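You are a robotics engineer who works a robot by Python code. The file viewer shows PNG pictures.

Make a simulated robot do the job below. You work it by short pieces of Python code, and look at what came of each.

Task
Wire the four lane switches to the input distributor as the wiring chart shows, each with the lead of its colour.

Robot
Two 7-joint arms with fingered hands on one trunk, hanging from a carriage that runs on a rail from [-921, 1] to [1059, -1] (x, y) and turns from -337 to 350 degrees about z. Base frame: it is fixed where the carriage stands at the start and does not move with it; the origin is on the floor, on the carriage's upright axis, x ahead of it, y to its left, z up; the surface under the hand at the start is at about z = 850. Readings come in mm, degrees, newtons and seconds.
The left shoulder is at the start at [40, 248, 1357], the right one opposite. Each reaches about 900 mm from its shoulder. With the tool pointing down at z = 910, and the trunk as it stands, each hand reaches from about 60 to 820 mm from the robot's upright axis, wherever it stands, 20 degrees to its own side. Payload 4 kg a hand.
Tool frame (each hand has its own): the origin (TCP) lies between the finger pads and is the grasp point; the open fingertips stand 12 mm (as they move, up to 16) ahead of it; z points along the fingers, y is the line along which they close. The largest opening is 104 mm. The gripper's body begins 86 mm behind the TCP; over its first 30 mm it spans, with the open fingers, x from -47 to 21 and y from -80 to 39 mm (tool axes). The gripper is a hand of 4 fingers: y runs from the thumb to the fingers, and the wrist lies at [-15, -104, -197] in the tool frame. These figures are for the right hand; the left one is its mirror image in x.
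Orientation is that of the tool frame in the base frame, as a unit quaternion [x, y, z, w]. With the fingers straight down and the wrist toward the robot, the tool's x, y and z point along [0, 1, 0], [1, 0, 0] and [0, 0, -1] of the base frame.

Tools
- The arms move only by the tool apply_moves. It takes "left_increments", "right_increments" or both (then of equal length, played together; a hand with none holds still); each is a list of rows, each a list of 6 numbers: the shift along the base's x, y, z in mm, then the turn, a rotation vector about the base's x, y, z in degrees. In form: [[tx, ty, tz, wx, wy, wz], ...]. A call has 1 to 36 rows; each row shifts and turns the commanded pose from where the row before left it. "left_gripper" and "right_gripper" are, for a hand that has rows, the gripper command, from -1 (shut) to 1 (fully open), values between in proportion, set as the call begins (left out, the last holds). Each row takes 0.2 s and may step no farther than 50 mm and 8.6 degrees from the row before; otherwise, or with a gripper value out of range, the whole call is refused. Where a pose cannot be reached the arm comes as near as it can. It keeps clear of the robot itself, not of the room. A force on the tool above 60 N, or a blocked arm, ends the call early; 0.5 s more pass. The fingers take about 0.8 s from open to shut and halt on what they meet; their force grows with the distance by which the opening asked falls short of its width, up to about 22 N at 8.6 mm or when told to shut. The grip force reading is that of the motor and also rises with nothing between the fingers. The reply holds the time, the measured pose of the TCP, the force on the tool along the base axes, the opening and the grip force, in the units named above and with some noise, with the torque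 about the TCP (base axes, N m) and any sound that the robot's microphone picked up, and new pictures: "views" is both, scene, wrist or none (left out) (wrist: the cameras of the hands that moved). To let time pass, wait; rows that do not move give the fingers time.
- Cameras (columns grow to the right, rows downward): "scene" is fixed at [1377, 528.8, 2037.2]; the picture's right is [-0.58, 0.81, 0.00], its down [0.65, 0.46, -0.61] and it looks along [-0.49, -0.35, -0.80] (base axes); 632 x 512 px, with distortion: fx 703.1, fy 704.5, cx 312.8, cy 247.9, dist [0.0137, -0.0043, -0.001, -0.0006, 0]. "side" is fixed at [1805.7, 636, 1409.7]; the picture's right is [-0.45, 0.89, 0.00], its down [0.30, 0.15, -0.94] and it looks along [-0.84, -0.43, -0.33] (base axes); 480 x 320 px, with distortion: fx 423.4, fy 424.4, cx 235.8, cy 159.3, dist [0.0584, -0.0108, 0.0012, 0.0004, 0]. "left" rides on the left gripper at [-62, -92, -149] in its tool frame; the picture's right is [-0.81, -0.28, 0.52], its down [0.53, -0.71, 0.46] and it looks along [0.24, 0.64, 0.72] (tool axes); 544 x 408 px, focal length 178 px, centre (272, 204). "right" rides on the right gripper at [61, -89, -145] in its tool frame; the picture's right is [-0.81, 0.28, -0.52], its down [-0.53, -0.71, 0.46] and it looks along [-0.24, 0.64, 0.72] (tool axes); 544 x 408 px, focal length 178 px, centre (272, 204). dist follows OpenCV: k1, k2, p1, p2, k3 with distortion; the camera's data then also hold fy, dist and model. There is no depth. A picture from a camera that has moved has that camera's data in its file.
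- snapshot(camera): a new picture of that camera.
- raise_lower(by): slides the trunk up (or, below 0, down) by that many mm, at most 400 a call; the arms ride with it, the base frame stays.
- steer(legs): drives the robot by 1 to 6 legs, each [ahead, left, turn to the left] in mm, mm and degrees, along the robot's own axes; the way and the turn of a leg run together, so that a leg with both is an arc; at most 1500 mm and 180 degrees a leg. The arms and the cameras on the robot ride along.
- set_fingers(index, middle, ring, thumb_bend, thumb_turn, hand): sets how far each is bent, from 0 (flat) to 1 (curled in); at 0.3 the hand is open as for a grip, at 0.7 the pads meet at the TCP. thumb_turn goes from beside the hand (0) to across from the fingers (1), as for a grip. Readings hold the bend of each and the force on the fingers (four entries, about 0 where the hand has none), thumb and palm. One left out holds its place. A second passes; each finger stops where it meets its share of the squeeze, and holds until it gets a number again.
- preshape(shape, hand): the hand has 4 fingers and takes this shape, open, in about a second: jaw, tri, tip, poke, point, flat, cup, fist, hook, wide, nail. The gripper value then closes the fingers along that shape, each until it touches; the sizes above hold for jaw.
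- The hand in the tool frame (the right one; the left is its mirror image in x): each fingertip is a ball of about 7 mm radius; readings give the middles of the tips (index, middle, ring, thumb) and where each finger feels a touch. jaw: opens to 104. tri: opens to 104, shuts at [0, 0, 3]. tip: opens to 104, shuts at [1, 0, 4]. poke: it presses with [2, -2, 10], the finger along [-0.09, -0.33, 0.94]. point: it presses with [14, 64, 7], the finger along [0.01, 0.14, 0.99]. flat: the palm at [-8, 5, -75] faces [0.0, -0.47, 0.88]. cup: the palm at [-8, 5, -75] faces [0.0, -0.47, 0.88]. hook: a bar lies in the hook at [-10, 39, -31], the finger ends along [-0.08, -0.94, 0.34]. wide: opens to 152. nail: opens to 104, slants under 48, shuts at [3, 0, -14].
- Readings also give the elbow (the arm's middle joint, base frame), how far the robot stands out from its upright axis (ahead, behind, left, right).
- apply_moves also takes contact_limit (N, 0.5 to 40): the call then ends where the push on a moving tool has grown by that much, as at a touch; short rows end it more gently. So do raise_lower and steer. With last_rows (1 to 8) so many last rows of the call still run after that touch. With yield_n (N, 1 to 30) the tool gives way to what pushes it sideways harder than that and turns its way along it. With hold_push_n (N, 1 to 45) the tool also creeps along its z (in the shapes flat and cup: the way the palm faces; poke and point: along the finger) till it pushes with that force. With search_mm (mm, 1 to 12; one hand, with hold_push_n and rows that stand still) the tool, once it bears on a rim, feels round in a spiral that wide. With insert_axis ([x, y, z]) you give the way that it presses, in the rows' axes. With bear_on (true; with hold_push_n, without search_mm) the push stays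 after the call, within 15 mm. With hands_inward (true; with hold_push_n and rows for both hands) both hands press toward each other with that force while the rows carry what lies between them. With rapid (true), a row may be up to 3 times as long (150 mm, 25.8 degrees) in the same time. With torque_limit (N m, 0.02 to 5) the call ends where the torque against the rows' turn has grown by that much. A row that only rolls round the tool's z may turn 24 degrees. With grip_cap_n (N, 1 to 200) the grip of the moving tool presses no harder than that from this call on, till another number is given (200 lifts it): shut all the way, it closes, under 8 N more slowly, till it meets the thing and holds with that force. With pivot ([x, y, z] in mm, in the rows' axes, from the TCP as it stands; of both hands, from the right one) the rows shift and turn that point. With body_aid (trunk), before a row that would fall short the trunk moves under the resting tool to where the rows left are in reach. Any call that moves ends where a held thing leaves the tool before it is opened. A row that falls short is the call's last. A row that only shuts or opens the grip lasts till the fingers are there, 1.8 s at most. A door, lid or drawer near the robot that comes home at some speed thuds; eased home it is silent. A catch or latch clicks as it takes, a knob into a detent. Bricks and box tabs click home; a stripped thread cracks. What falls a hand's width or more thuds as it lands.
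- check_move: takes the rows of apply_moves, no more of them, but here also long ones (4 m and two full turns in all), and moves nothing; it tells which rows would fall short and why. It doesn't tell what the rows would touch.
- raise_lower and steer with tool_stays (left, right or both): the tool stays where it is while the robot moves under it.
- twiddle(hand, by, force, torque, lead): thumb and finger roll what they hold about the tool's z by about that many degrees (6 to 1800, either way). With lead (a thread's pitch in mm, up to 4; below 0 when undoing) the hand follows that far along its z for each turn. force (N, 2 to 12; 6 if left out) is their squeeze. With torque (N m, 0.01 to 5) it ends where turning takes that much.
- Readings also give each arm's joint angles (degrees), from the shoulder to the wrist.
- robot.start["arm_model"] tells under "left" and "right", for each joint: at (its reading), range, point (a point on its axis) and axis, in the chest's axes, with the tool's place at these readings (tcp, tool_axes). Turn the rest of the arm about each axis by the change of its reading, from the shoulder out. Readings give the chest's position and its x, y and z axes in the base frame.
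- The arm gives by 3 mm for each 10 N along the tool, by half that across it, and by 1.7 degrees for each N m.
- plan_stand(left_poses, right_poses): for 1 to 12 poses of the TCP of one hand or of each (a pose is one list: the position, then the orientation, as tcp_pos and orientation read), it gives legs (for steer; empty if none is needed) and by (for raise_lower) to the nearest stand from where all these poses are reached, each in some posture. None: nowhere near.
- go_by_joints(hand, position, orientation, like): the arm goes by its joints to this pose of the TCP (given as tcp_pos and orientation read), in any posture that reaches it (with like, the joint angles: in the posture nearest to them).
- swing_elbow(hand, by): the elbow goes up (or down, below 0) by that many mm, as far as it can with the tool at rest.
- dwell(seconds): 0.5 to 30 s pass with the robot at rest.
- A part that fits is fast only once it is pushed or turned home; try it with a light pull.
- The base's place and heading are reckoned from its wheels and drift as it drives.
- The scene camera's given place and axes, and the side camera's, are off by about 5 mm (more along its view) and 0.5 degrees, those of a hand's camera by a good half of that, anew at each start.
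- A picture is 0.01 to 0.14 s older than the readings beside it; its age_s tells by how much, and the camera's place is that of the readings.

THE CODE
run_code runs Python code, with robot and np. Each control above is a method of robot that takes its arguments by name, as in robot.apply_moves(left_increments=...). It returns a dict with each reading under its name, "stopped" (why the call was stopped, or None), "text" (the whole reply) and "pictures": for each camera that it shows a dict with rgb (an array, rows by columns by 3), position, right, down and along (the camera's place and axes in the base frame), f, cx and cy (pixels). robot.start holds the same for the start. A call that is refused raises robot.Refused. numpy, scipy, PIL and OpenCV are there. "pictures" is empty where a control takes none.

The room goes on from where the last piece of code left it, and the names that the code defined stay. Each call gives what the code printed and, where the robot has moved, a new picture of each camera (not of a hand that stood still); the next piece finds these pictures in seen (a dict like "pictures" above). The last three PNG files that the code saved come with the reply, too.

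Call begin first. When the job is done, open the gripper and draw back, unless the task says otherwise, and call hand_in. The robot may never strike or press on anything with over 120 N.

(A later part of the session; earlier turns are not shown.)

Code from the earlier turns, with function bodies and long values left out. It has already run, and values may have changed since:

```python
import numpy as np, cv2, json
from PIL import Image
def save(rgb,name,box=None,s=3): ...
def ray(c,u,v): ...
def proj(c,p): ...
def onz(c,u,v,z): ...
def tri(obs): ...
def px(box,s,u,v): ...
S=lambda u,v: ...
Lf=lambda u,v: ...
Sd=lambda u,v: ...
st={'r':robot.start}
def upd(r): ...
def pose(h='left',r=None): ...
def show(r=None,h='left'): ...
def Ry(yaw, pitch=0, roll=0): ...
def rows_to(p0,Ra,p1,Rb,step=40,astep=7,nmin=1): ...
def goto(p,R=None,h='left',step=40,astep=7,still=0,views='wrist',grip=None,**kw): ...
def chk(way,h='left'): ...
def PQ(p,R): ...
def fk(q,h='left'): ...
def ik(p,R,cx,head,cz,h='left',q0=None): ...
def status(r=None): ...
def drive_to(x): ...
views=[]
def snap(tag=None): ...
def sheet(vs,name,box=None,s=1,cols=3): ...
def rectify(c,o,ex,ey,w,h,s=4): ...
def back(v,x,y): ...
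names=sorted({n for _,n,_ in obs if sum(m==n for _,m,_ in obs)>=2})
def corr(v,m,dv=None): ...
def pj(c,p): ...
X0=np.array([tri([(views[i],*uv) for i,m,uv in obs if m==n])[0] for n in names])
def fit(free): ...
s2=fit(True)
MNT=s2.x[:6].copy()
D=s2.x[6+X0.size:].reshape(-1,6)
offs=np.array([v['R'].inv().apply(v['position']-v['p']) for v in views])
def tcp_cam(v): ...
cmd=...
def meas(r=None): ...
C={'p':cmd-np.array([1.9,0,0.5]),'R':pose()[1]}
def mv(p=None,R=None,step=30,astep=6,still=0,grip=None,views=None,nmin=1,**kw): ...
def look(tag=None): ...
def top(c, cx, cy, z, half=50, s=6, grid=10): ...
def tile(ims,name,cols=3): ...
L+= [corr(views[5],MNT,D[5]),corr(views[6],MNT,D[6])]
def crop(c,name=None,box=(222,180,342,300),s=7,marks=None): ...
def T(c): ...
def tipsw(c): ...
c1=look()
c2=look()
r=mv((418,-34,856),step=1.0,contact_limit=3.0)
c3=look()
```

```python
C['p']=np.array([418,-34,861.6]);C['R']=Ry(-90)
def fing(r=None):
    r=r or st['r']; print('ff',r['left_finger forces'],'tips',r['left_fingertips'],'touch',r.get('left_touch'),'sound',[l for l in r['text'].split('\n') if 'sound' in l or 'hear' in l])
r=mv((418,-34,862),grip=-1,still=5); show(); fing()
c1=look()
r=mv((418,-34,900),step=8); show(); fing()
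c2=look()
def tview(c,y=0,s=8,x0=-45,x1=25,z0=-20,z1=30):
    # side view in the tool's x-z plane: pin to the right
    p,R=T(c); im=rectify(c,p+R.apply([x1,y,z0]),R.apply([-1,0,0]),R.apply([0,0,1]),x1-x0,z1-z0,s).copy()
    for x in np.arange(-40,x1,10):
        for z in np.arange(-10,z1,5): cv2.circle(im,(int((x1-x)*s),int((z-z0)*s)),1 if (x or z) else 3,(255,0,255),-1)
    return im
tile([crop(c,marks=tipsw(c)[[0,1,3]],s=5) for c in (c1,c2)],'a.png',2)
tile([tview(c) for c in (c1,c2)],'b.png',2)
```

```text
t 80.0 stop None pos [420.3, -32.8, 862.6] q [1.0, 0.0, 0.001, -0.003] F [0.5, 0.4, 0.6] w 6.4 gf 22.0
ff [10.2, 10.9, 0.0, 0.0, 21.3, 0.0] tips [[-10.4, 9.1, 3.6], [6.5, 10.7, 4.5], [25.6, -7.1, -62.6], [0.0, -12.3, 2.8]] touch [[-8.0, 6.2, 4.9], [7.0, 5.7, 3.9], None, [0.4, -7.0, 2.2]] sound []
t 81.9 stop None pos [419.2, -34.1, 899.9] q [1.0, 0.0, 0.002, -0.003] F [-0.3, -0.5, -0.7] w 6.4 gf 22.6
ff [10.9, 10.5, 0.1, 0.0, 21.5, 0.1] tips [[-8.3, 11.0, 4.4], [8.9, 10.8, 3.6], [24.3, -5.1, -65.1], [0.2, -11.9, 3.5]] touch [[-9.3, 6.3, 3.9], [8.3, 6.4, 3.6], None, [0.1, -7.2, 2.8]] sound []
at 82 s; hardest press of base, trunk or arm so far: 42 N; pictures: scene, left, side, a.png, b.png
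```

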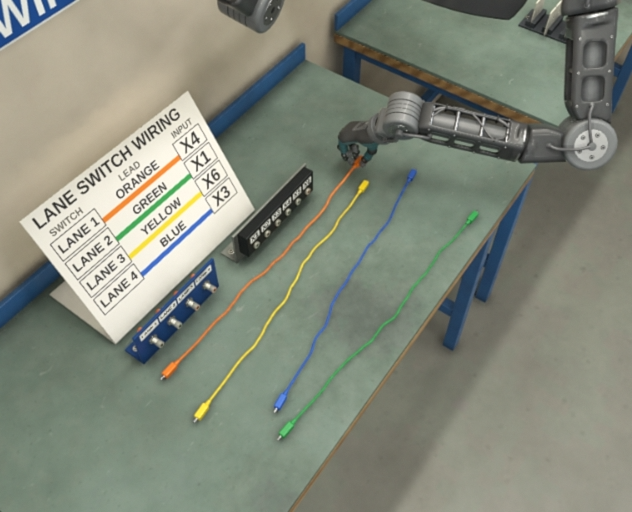

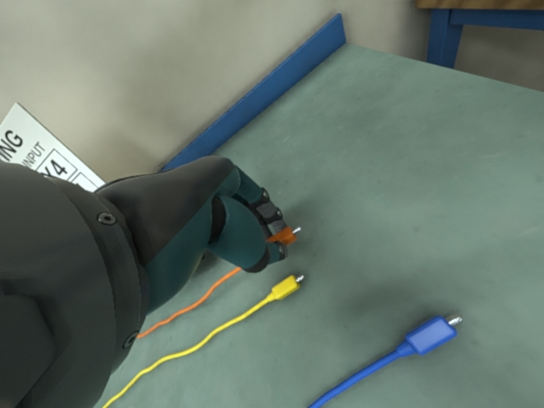

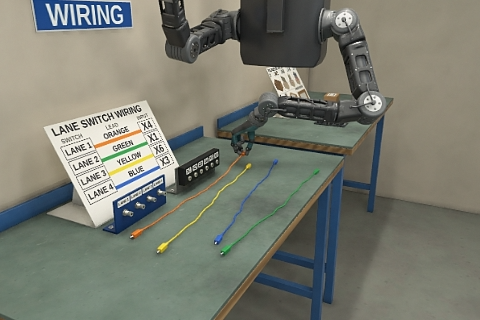

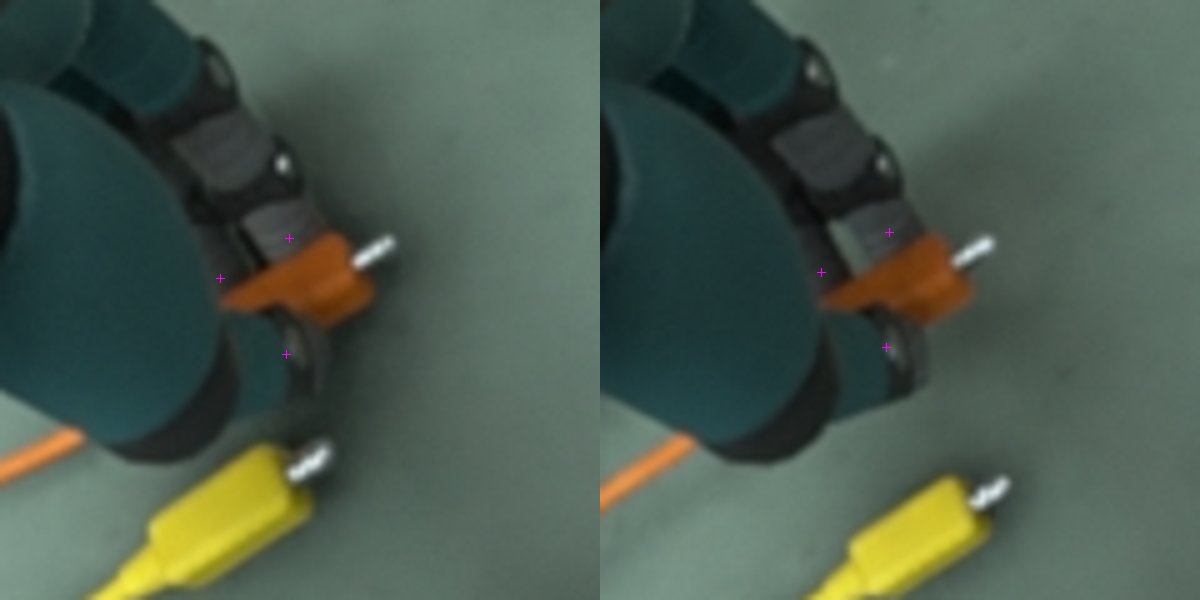

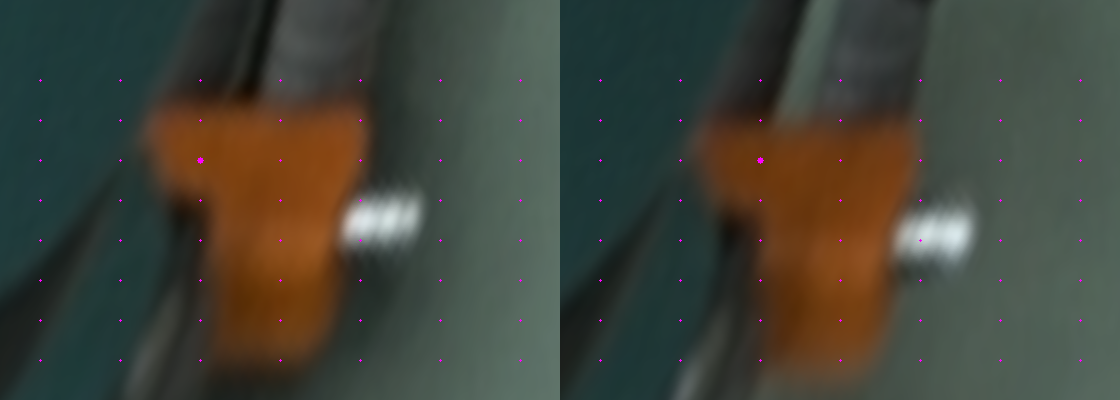

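```python
def T(c): return c['pc'],c['Rc']
def totool(c,p): return c['Rc'].inv().apply(np.array(p)-c['pc'])
def ony_tool(c,u,v,y):
    o,d=ray(c,u,v); o=totool(c,o); d=c['Rc'].inv().apply(d); return o+d*(y-o[1])/d[1]
for nm,(a,b) in dict(tip=(394,242),root=(354,263)).items():
    u,v=px((222,180),5,a,b); w=onz(c1,u,v,856); print(nm,w,totool(c1,w),ony_tool(c1,u,v,-0.4))
tile([tview(c,-0.4) for c in (c1,c2)],'b.png',2)
SOCK={'X%d'%k:s2.x[6:6+X0.size].reshape(-1,3)[names.index('X%d'%k)] for k in range(1,7)}
mv((430,0,940),Ry(-75),step=15)
mv((500,50,950),Ry(-25),step=15,astep=5)
mv((631,40,930),Ry(0),step=15,astep=5)
r=mv((631,-20,905),Ry(0),step=10); show(); fing()
c3=look()
tile([crop(c3,marks=[SOCK['X3'],SOCK['X4'],SOCK['X5']],s=6,box=(232,160,372,290))],'a.png',1)
```

```text
tip [391.6 -32.6 856. ] [-27.1  -2.5   5.2] [-26.4  -0.4   8.7]
root [400.6 -33.  856. ] [-18.1  -2.    5.2] [-17.4  -0.4   7.9]
t 90.8 stop None pos [632.4, -19.4, 904.1] q [0.707, 0.707, 0.0, -0.004] F [-0.1, 1.1, -0.4] w 5.3 gf 22.0
ff [8.4, 12.6, 0.0, 0.0, 21.0, 0.0] tips [[-10.2, 9.4, 4.1], [5.4, 10.0, 3.4], [25.3, -4.4, -66.1], [-2.0, -12.6, 2.8]] touch [[-10.0, 4.8, 3.8], [5.8, 5.3, 2.7], None, [-2.0, -7.6, 3.1]] sound []
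at 91 s; hardest press of base, trunk or arm so far: 42 N; pictures: scene, left, side, b.png, a.png
```

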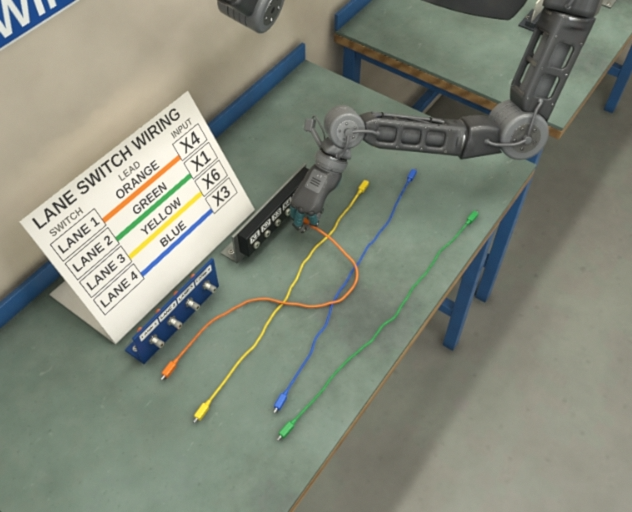

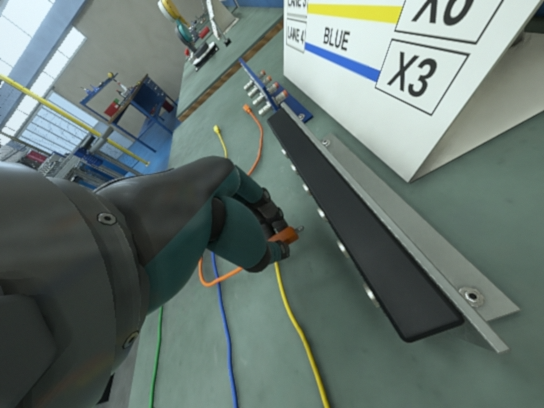

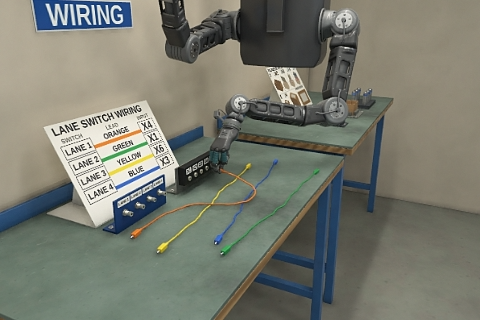

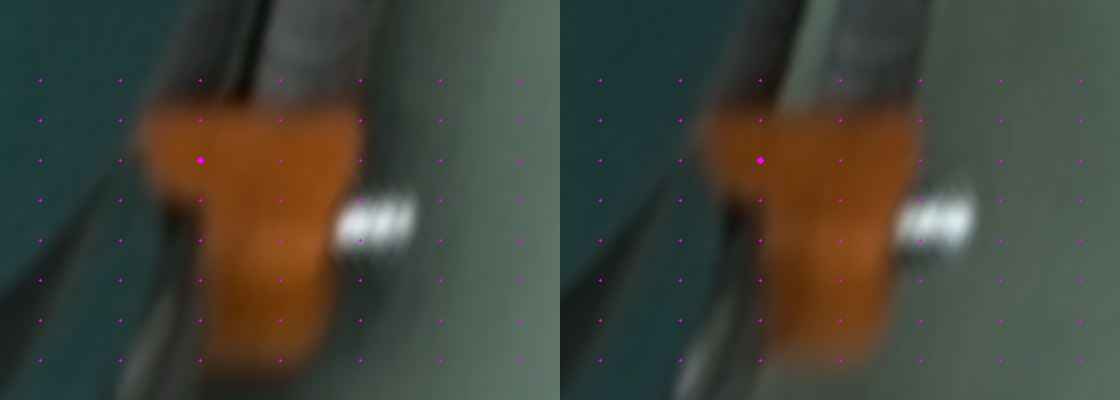

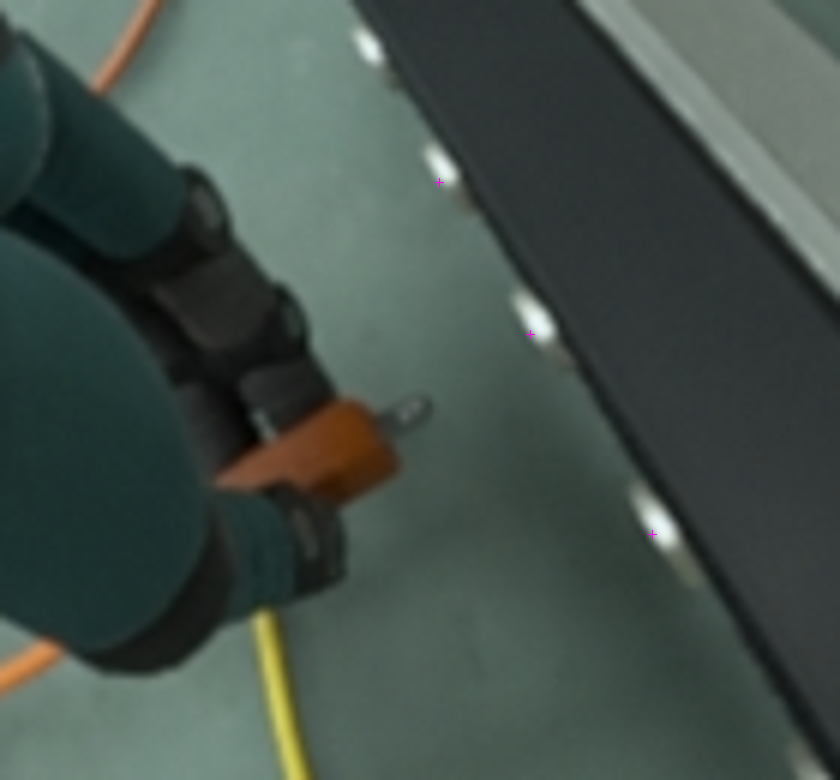

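```python
c4=look(); fing(); show()
tile([crop(c,s=10,box=(255,205,315,265)) for c in (c2,c3,c4)],'a.png',3)
tile([tview(c,-1.5) for c in (c2,c3,c4)],'b.png',3)
def scn(cam='scene'):
    return robot.snapshot(camera=cam)['pictures'][cam]
sc=scn(); save(sc['rgb'],'c.png',(250,170,350,260),9)
```

```text
ff [9.2, 11.6, 0.1, 0.0, 20.8, 0.0] tips [[-10.2, 9.4, 4.1], [5.0, 8.1, 3.4], [25.3, -4.4, -66.1], [-3.3, -11.9, 3.0]] touch [[-10.5, 5.9, 3.9], [4.5, 4.7, 3.4], None, [-3.2, -8.0, 3.1]] sound []
t 91.8 stop None pos [632.5, -19.7, 904.0] q [0.707, 0.707, 0.0, -0.004] F [0.3, 0.0, 0.0] w 5.2 gf 21.8
at 92 s; hardest press of base, trunk or arm so far: 42 N; pictures: scene, side, a.png, b.png, c.png
```

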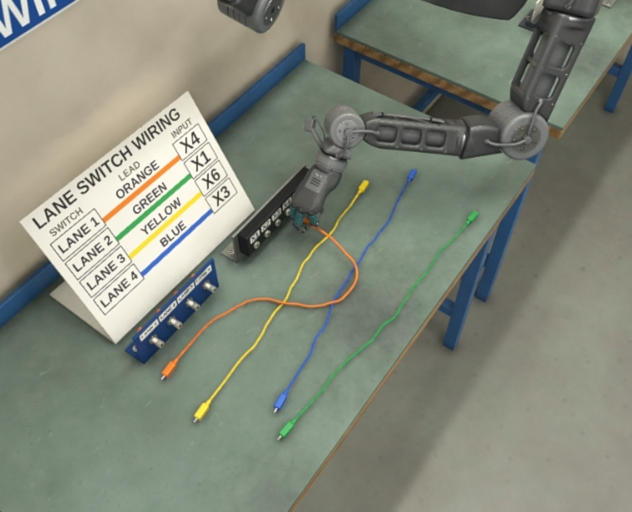

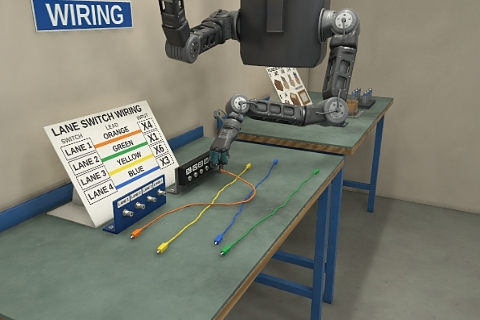

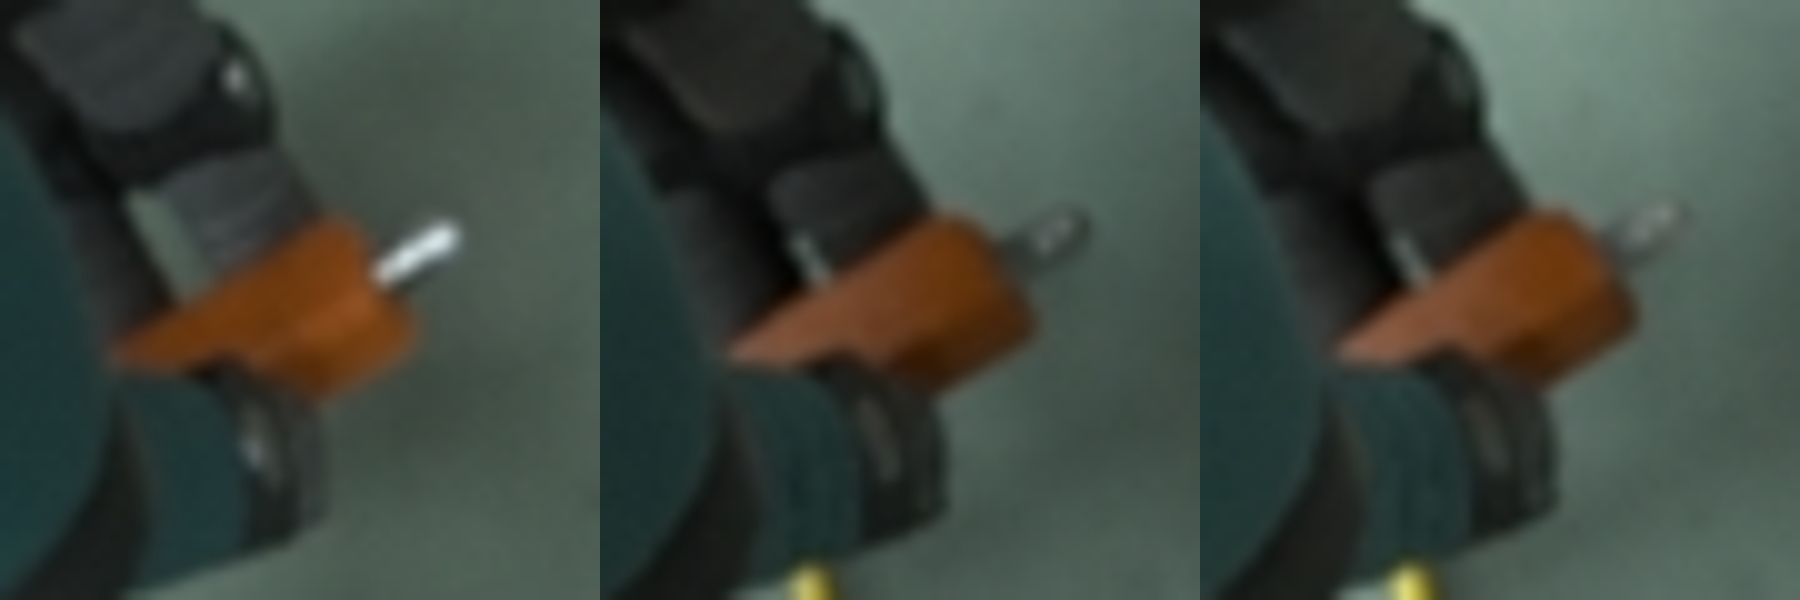

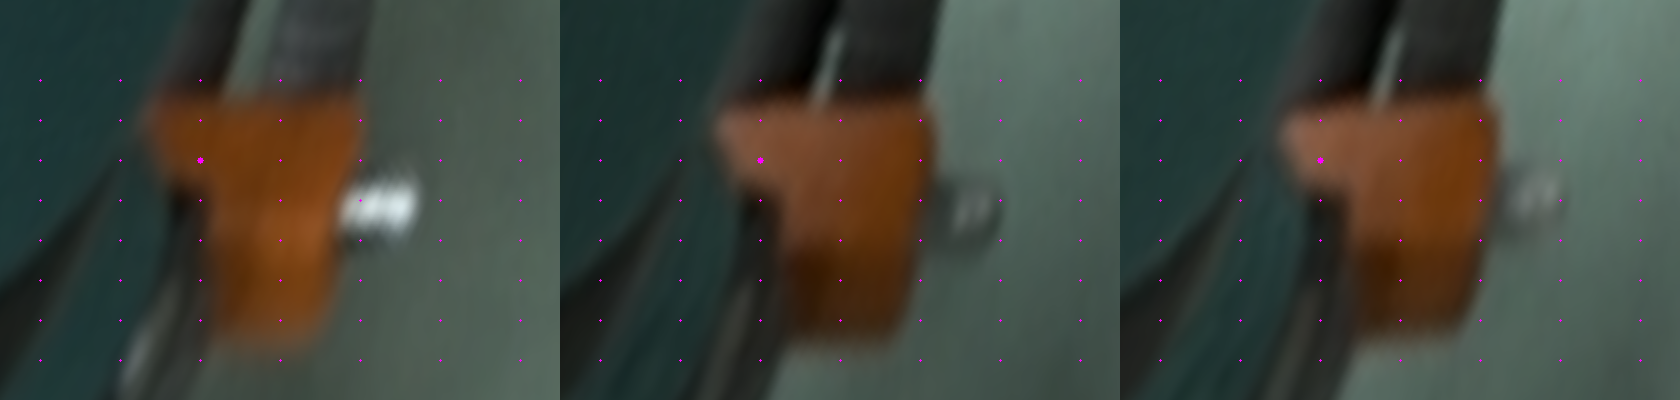

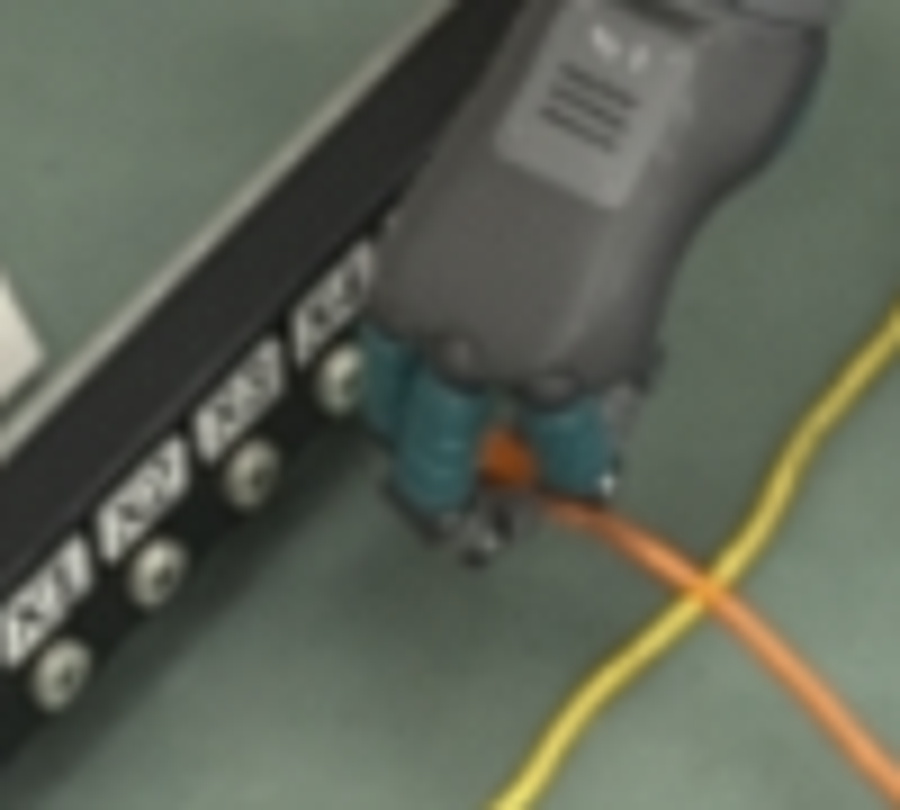

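```python
r=mv((632.2,-32,903.8),step=6)
c5=look(); show(); print(c5['pc'])
r=mv((632.2,-52,903.8),step=1.0,contact_limit=4.0); show(); fing(); print(r['left_torque'])
c6=look(); show(); print(c6['pc'])
tile([crop(c,s=8,box=(255,190,335,270),marks=[SOCK['X4']]) for c in (c5,c6)],'a.png',2)
```

```text
t 93.3 stop None pos [633.4, -32.2, 903.5] q [0.707, 0.707, 0.0, -0.004] F [0.0, 0.4, -0.2] w 5.2 gf 22.6
[634.3 -32.  902.7]
STOPPED stopped in row 12 (left hand): the force on the tool changed by as much as was asked; the commanded pose now lies on the row's line, as far along as the tool got
t 96.2 stop stopped in row 12 (left hand): the force on the tool changed by as much as was asked; the commanded pose now lies on the row's line, as far along as the tool got pos [633.3, -40.0, 903.8] q [0.707, 0.707, 0.0, -0.004] F [0.3, 1.0, 0.5] w 5.7 gf 21.6
ff [8.7, 13.2, 0.0, 0.0, 22.0, 0.1] tips [[-10.2, 9.4, 4.1], [5.0, 8.1, 3.4], [25.3, -4.4, -66.1], [-1.3, -11.9, 3.1]] touch [[-10.6, 6.8, 4.3], [4.9, 5.0, 2.8], None, [-2.2, -8.2, 2.2]] sound []
[0.02, 0.03, 0.0]
t 96.8 stop None pos [633.2, -40.0, 903.8] q [0.707, 0.707, 0.0, -0.004] F [0.8, 1.2, -0.8] w 5.7 gf 22.0
[634.3 -39.8 903.5]
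at 97 s; hardest press of base, trunk or arm so far: 42 N; pictures: scene, left, side, a.png
```

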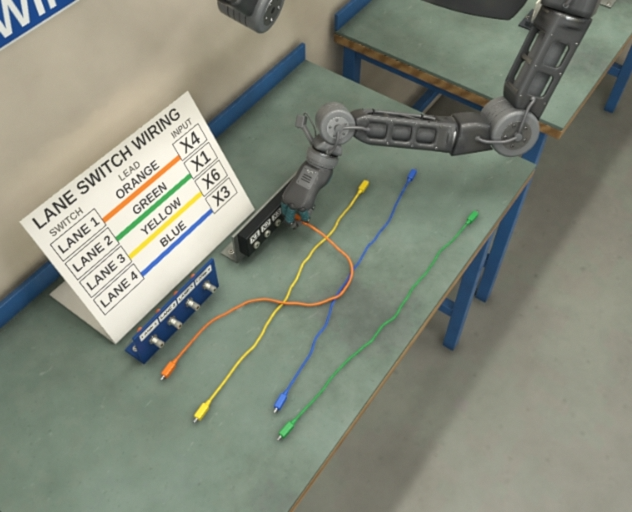

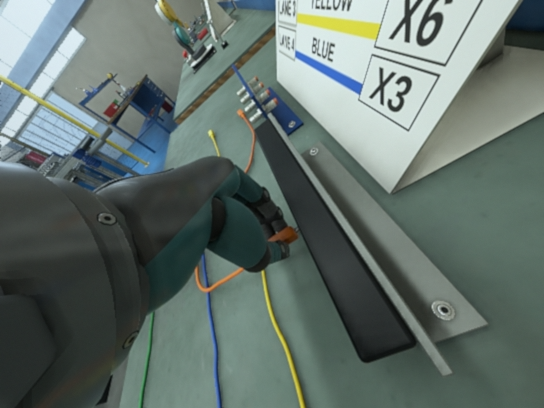

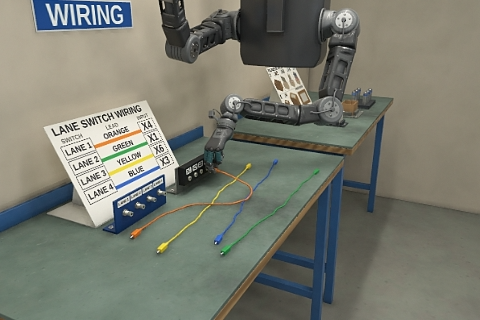

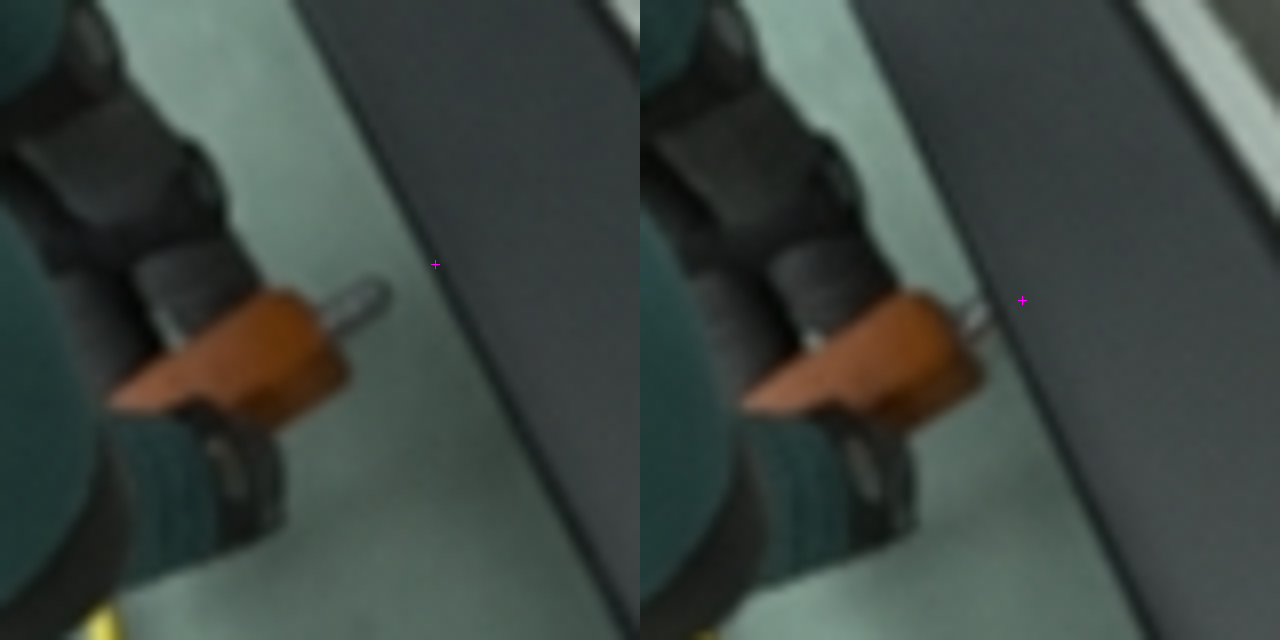

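```python
C['p']=np.array([632.2,-40,903.8]);C['R']=Ry(0)
mv((632.2,-37,903.8),step=2)
mv((630.8,-37,903.8),step=2)
r=mv((630.8,-52,903.8),step=1.0,contact_limit=4.0); show(); fing(); print(r['left_torque'])
c6=look(); show(); print(c6['pc'])
tile([crop(c,s=8,box=(255,190,335,270),marks=[SOCK['X4']]) for c in (c5,c6)],'a.png',2)
```

```text
STOPPED stopped in row 10 (left hand): the force on the tool changed by as much as was asked; the commanded pose now lies on the row's line, as far along as the tool got
t 100.6 stop stopped in row 10 (left hand): the force on the tool changed by as much as was asked; the commanded pose now lies on the row's line, as far along as the tool got pos [631.5, -42.8, 904.7] q [0.708, 0.707, 0.0, -0.004] F [-1.1, 2.8, 0.1] w 5.7 gf 21.6
ff [8.0, 12.9, 0.1, 0.0, 22.2, 0.1] tips [[-10.2, 9.4, 4.1], [5.0, 8.1, 3.4], [25.3, -4.4, -66.1], [-1.3, -11.9, 3.1]] touch [[-10.1, 5.4, 3.6], [4.9, 5.6, 3.0], None, [-2.7, -8.8, 3.5]] sound []
[-0.02, -0.01, -0.04]
t 101.1 stop None pos [631.5, -42.8, 904.7] q [0.708, 0.707, 0.0, -0.004] F [-1.3, 2.3, 0.3] w 5.7 gf 22.2
[632.6 -42.7 904.9]
at 101 s; hardest press of base, trunk or arm so far: 42 N; pictures: scene, side, a.png
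```

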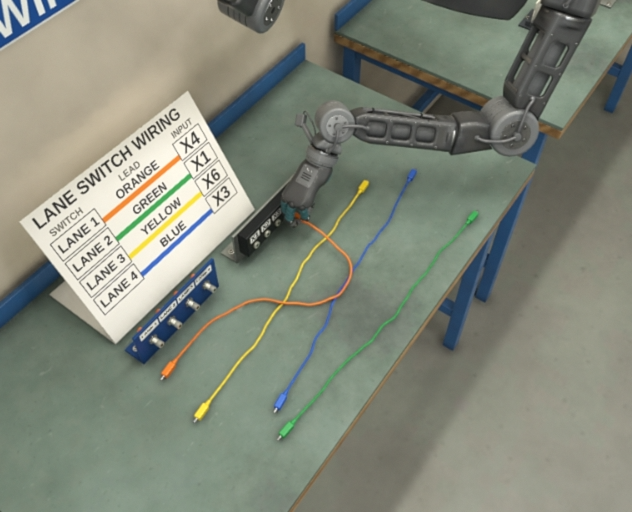

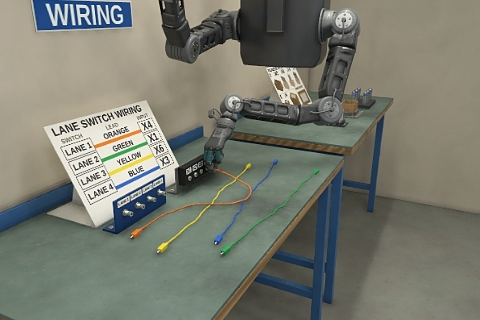

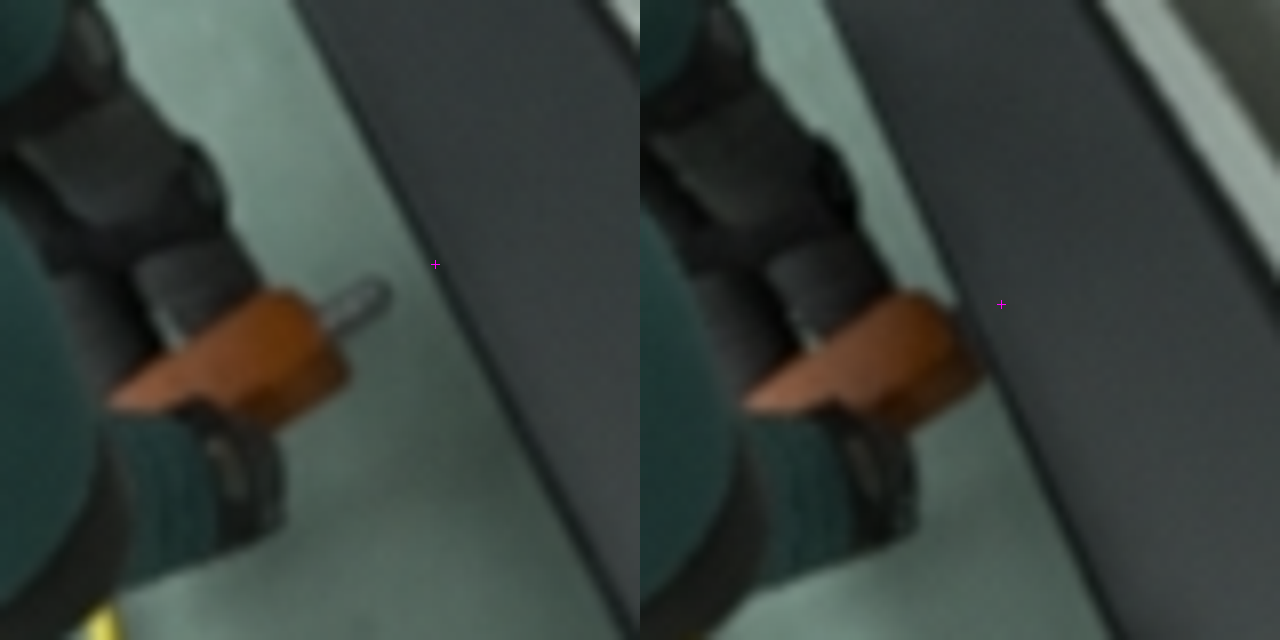

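```python
def step(d,still=2,**kw):
    r=upd(robot.apply_moves(left_increments=[[float(x) for x in d]+[0]*(6-len(d))]+[[0]*6]*still,**kw))
    C['p']=C['p']+np.array(d[:3],float)
    ex=[l for l in r['text'].split('\n') if not l.startswith(('left','right','clock','trunk','robot','stands','chest','hardest','stops so'))]
    print('pos',r['left_tcp_pos'],'F',r.get('left_mean force',r['left_force']),'tq',r['left_torque'],'ff',r['left_finger forces'][:2],r['left_finger forces'][4],ex)
    if r['stopped']: C['p'],C['R']=pose()
    return r
C['p']=np.array([630.8,-43,903.8]);C['R']=Ry(0)
for i in range(8):
    r=step([0,-1.3,0])
    if r['left_mean force'][1]>13: break
c6=look(); show(); fing(); print(c6['pc'])
tile([crop(c,s=8,box=(255,190,335,270),marks=[SOCK['X4']]) for c in (c5,c6)],'a.png',2)
```

```text
pos [631.7, -43.0, 904.6] F [-1.36, 3.9, 1.11] tq [0.0, 0.0, -0.06] ff [7.9, 13.4] 22.4 []
pos [631.6, -43.1, 904.6] F [-0.84, 4.87, 1.07] tq [-0.01, 0.0, -0.01] ff [8.2, 13.4] 22.4 []
pos [632.9, -44.3, 904.3] F [-1.34, 6.08, 1.18] tq [0.0, 0.02, -0.04] ff [8.0, 13.7] 22.8 []
pos [632.6, -44.9, 903.6] F [-0.94, 7.53, 1.66] tq [0.04, -0.02, -0.02] ff [8.0, 13.9] 22.7 []
pos [632.8, -45.1, 903.5] F [-1.27, 8.78, 1.57] tq [0.0, 0.03, -0.06] ff [7.9, 13.7] 23.0 []
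pos [632.5, -45.4, 904.1] F [-0.96, 9.13, 0.78] tq [-0.02, 0.02, -0.02] ff [8.2, 13.6] 22.7 []
pos [634.2, -45.6, 903.1] F [-0.85, 10.72, 2.19] tq [0.0, 0.02, -0.02] ff [8.0, 13.9] 23.3 []
pos [634.5, -45.9, 902.7] F [-1.24, 13.05, 2.19] tq [0.0, 0.03, -0.02] ff [8.4, 13.6] 23.4 []
t 107.2 stop None pos [634.5, -45.9, 902.8] q [0.706, 0.709, 0.002, -0.005] F [-1.5, 12.5, 2.2] w 5.6 gf 21.9
ff [7.7, 14.4, 0.0, 0.0, 23.6, 0.1] tips [[-10.0, 9.1, 4.0], [5.0, 8.1, 3.4], [25.3, -4.4, -66.1], [-0.5, -13.2, 3.9]] touch [[-9.8, 4.7, 3.6], [5.2, 5.1, 3.0], None, [-0.5, -8.4, 2.5]] sound []
[633.3 -46.8 903.2]
at 107 s; hardest press of base, trunk or arm so far: 42 N; pictures: scene, left, side, a.png
```

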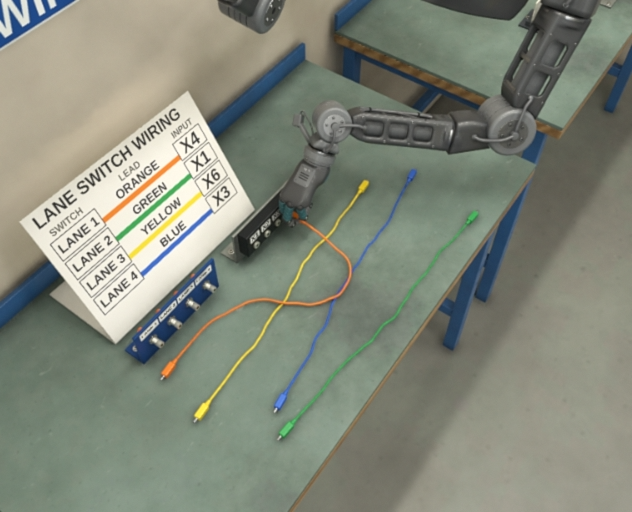

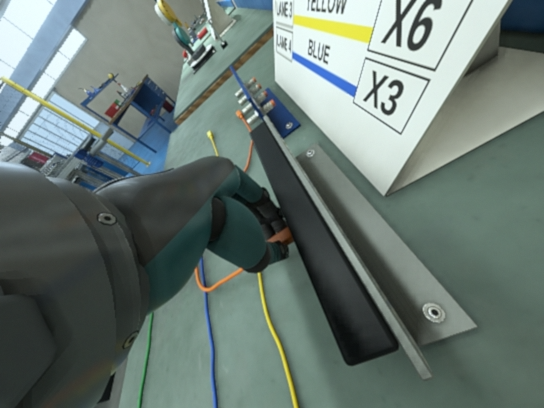

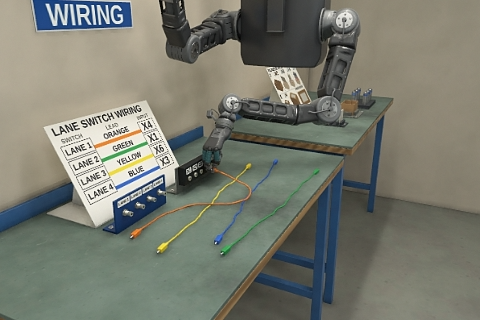

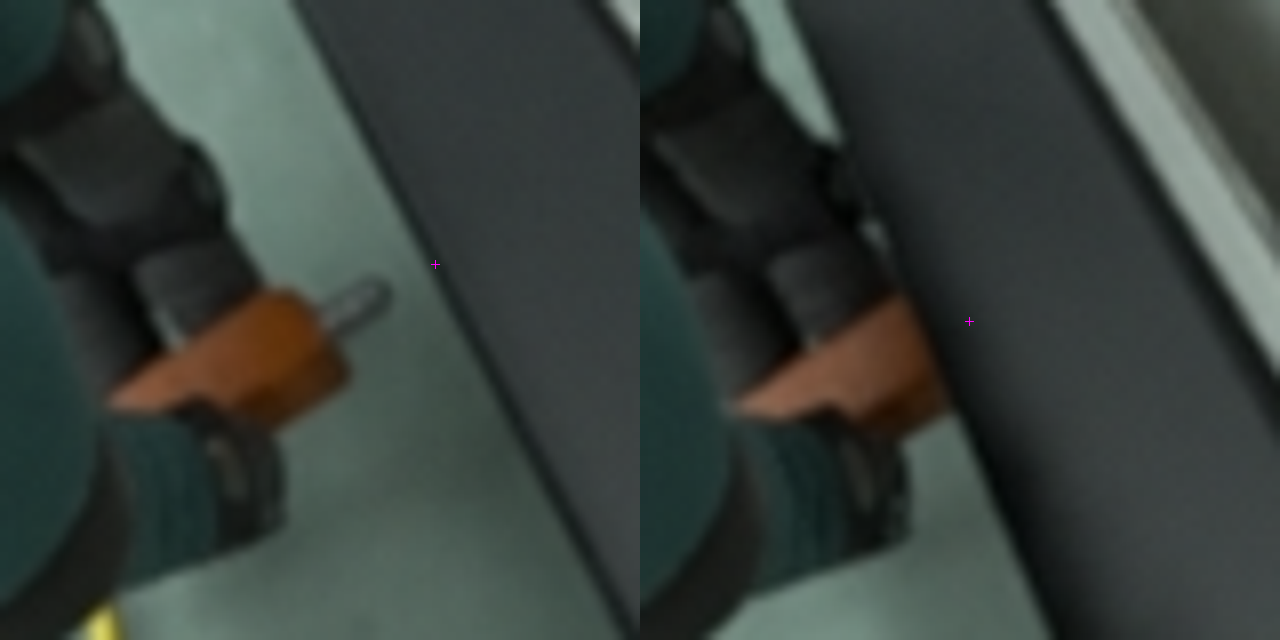

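```python
r=step([-0.7,0,1.2])
for i in range(6):
    r=step([0,-1.3,0])
    if r['left_mean force'][1]>19: break
c6=look(); show(); fing(); print(c6['pc'],C['p'])
tile([crop(c,s=8,box=(255,190,335,270),marks=[SOCK['X4']]) for c in (c5,c6)],'a.png',2)
```

```text
pos [633.8, -46.2, 903.2] F [-0.87, 11.61, 1.34] tq [0.02, 0.01, -0.06] ff [7.6, 13.5] 22.0 []
pos [632.2, -49.3, 904.5] F [-1.4, 9.46, 1.22] tq [0.03, 0.01, -0.05] ff [7.5, 13.2] 21.6 ['heard: snap']
pos [632.5, -49.5, 904.3] F [-0.91, 10.7, 2.25] tq [0.02, -0.01, -0.06] ff [7.1, 13.6] 22.1 []
pos [632.4, -49.6, 904.3] F [-0.93, 12.05, 2.33] tq [0.02, 0.0, -0.07] ff [7.3, 13.8] 22.2 []
pos [632.3, -49.6, 904.3] F [-0.69, 14.04, 2.63] tq [0.02, -0.03, -0.07] ff [7.9, 14.5] 23.5 []
pos [632.1, -50.1, 905.4] F [-1.75, 15.5, 3.63] tq [0.07, -0.03, -0.1] ff [7.7, 14.3] 23.6 []
pos [633.8, -54.1, 905.8] F [-1.64, 15.91, 3.39] tq [0.07, 0.01, 0.07] ff [11.7, 11.3] 23.4 []
t 113.1 stop None pos [633.9, -54.1, 905.9] q [0.705, 0.709, 0.004, -0.007] F [-0.4, 13.3, 2.2] w 6.7 gf 22.1
ff [11.2, 11.1, 0.1, 0.0, 22.7, 0.1] tips [[-9.4, 9.0, 2.7], [8.0, 8.4, 2.3], [25.3, -4.4, -66.1], [1.8, -12.7, 1.6]] touch [[-9.0, 5.5, 3.2], [8.1, 4.8, 3.3], None, [0.8, -8.2, 3.5]] sound []
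[633.8 -54.6 904.9] [630.1 -61.2 905. ]
at 113 s; hardest press of base, trunk or arm so far: 42 N; pictures: scene, left, side, a.png
```

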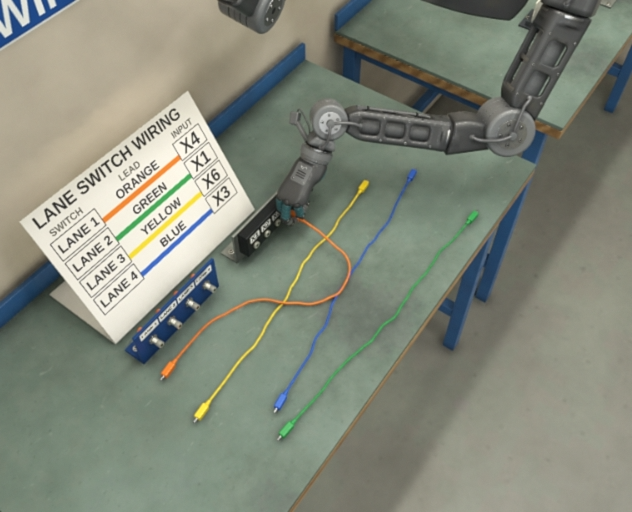

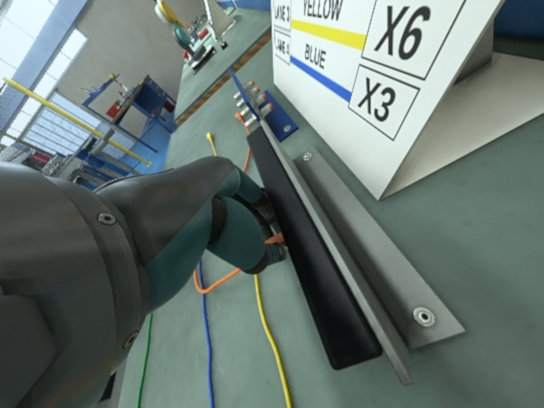

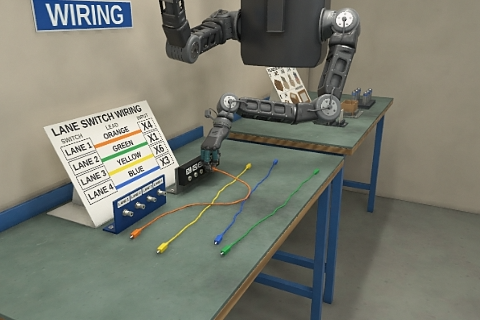

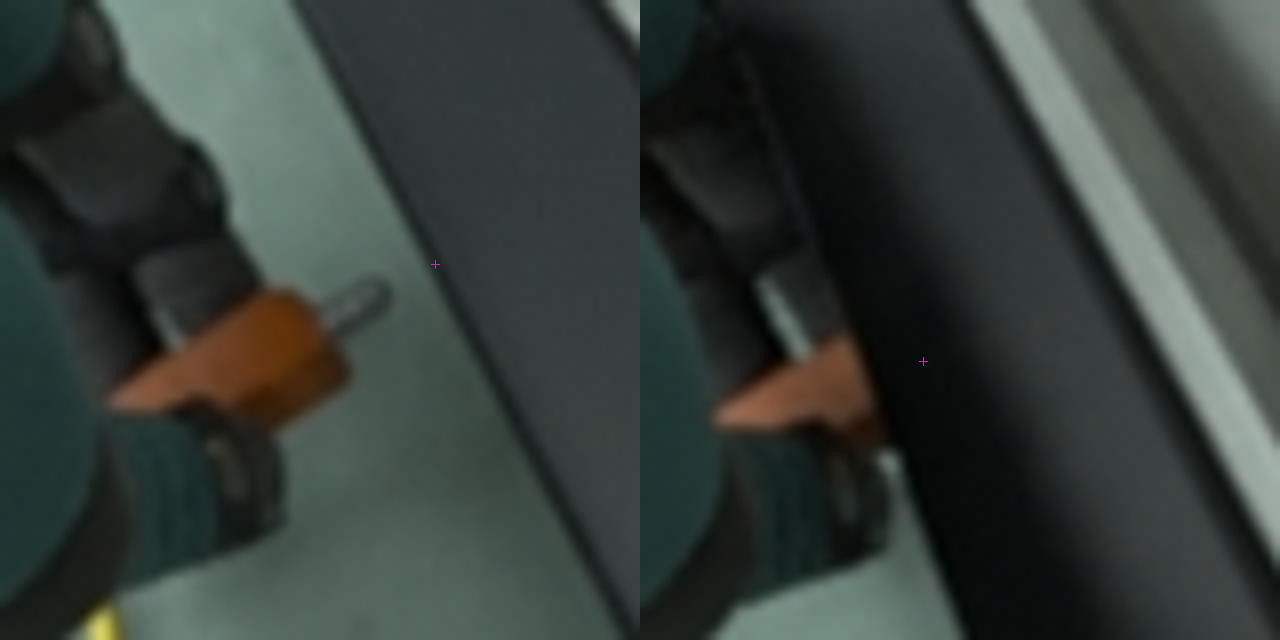

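```python
for i in range(9):
    r=step([0.15,1.6,-0.1])
    if r['left_mean force'][1]<-1.5: break
```

```text
pos [633.6, -53.8, 905.9] F [1.16, 11.72, 1.84] tq [0.07, -0.01, 0.06] ff [11.7, 11.4] 22.1 []
pos [632.6, -51.4, 904.8] F [-0.02, 10.3, 1.95] tq [0.05, 0.0, 0.04] ff [11.2, 10.7] 22.7 []
pos [632.5, -51.2, 904.9] F [0.03, 8.54, 1.41] tq [0.06, 0.0, -0.01] ff [11.5, 11.0] 21.8 []
pos [632.5, -50.9, 904.8] F [0.19, 6.28, 2.14] tq [0.0, -0.01, 0.01] ff [11.3, 10.7] 21.8 []
pos [633.6, -52.1, 904.1] F [0.68, 4.17, 1.19] tq [0.0, -0.01, -0.01] ff [10.9, 10.6] 21.2 []
pos [633.1, -52.1, 904.2] F [-0.05, 2.37, 0.69] tq [0.05, -0.01, -0.04] ff [9.8, 10.9] 21.1 []
pos [632.6, -51.8, 905.6] F [0.17, 0.09, 1.95] tq [-0.03, -0.01, -0.05] ff [10.2, 10.6] 20.5 []
pos [632.1, -51.3, 905.8] F [0.34, -2.77, 1.26] tq [-0.02, 0.0, -0.05] ff [10.3, 9.9] 20.0 []
at 119 s; hardest press of base, trunk or arm so far: 42 N; pictures: scene, side
```

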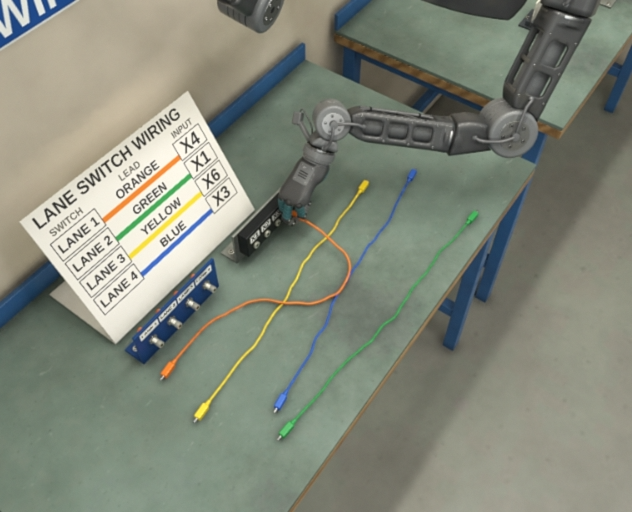

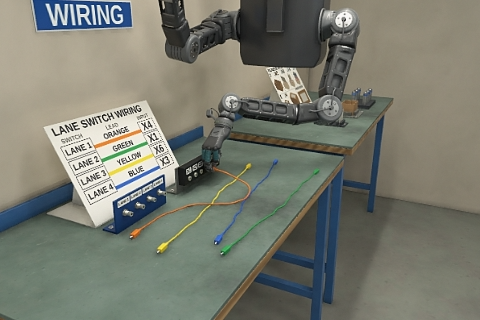

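```python
r=step([0,-1.8,0.7])
r=step([0,0,0],still=3,left_gripper=-0.58); show(); fing()
p=C['p'].copy()
r=mv(p+[0,4,12],step=3); show()
r=mv(p+[0,20,50],step=10); show()
r=mv((660,45,930),Ry(-15)); ca=look()
r=mv((520,20,930),Ry(-70))
r=mv((500,-40,895),Ry(-87)); cb=look()
tile([top(ca,631,-50,899,45,7),top(cb,440,0,856,45,7)],'a.png',2)
save(ca['rgb'],'b.png',(300,80,544,280),5)
```

```text
pos [632.3, -51.6, 905.4] F [-0.99, -1.54, 1.0] tq [-0.02, -0.02, -0.04] ff [10.1, 10.5] 20.7 []
pos [632.3, -51.4, 905.4] F [-0.04, -0.44, 0.35] tq [0.0, 0.02, 0.0] ff [0.1, 0.0] 0.0 []
t 121.3 stop None pos [632.3, -51.4, 905.4] q [0.707, 0.707, -0.001, -0.003] F [-0.2, -0.2, 0.0] w 22.5 gf 0.1
ff [0.1, 0.0, 0.0, 0.0, 0.0, 0.1] tips [[-9.8, 18.0, 4.3], [7.9, 17.8, 3.9], [25.2, -7.4, -56.7], [-0.2, -19.3, 3.1]] touch None sound []
t 122.6 stop None pos [632.7, -46.6, 918.1] q [0.707, 0.707, -0.002, -0.002] F [-0.2, 0.4, 0.4] w 22.5 gf 0.1
t 124.1 stop None pos [632.6, -31.3, 954.4] q [0.707, 0.707, -0.001, -0.003] F [-0.4, 0.4, 0.3] w 22.5 gf 0.1
at 130 s; hardest press of base, trunk or arm so far: 42 N; pictures: scene, left, side, a.png, b.png
```

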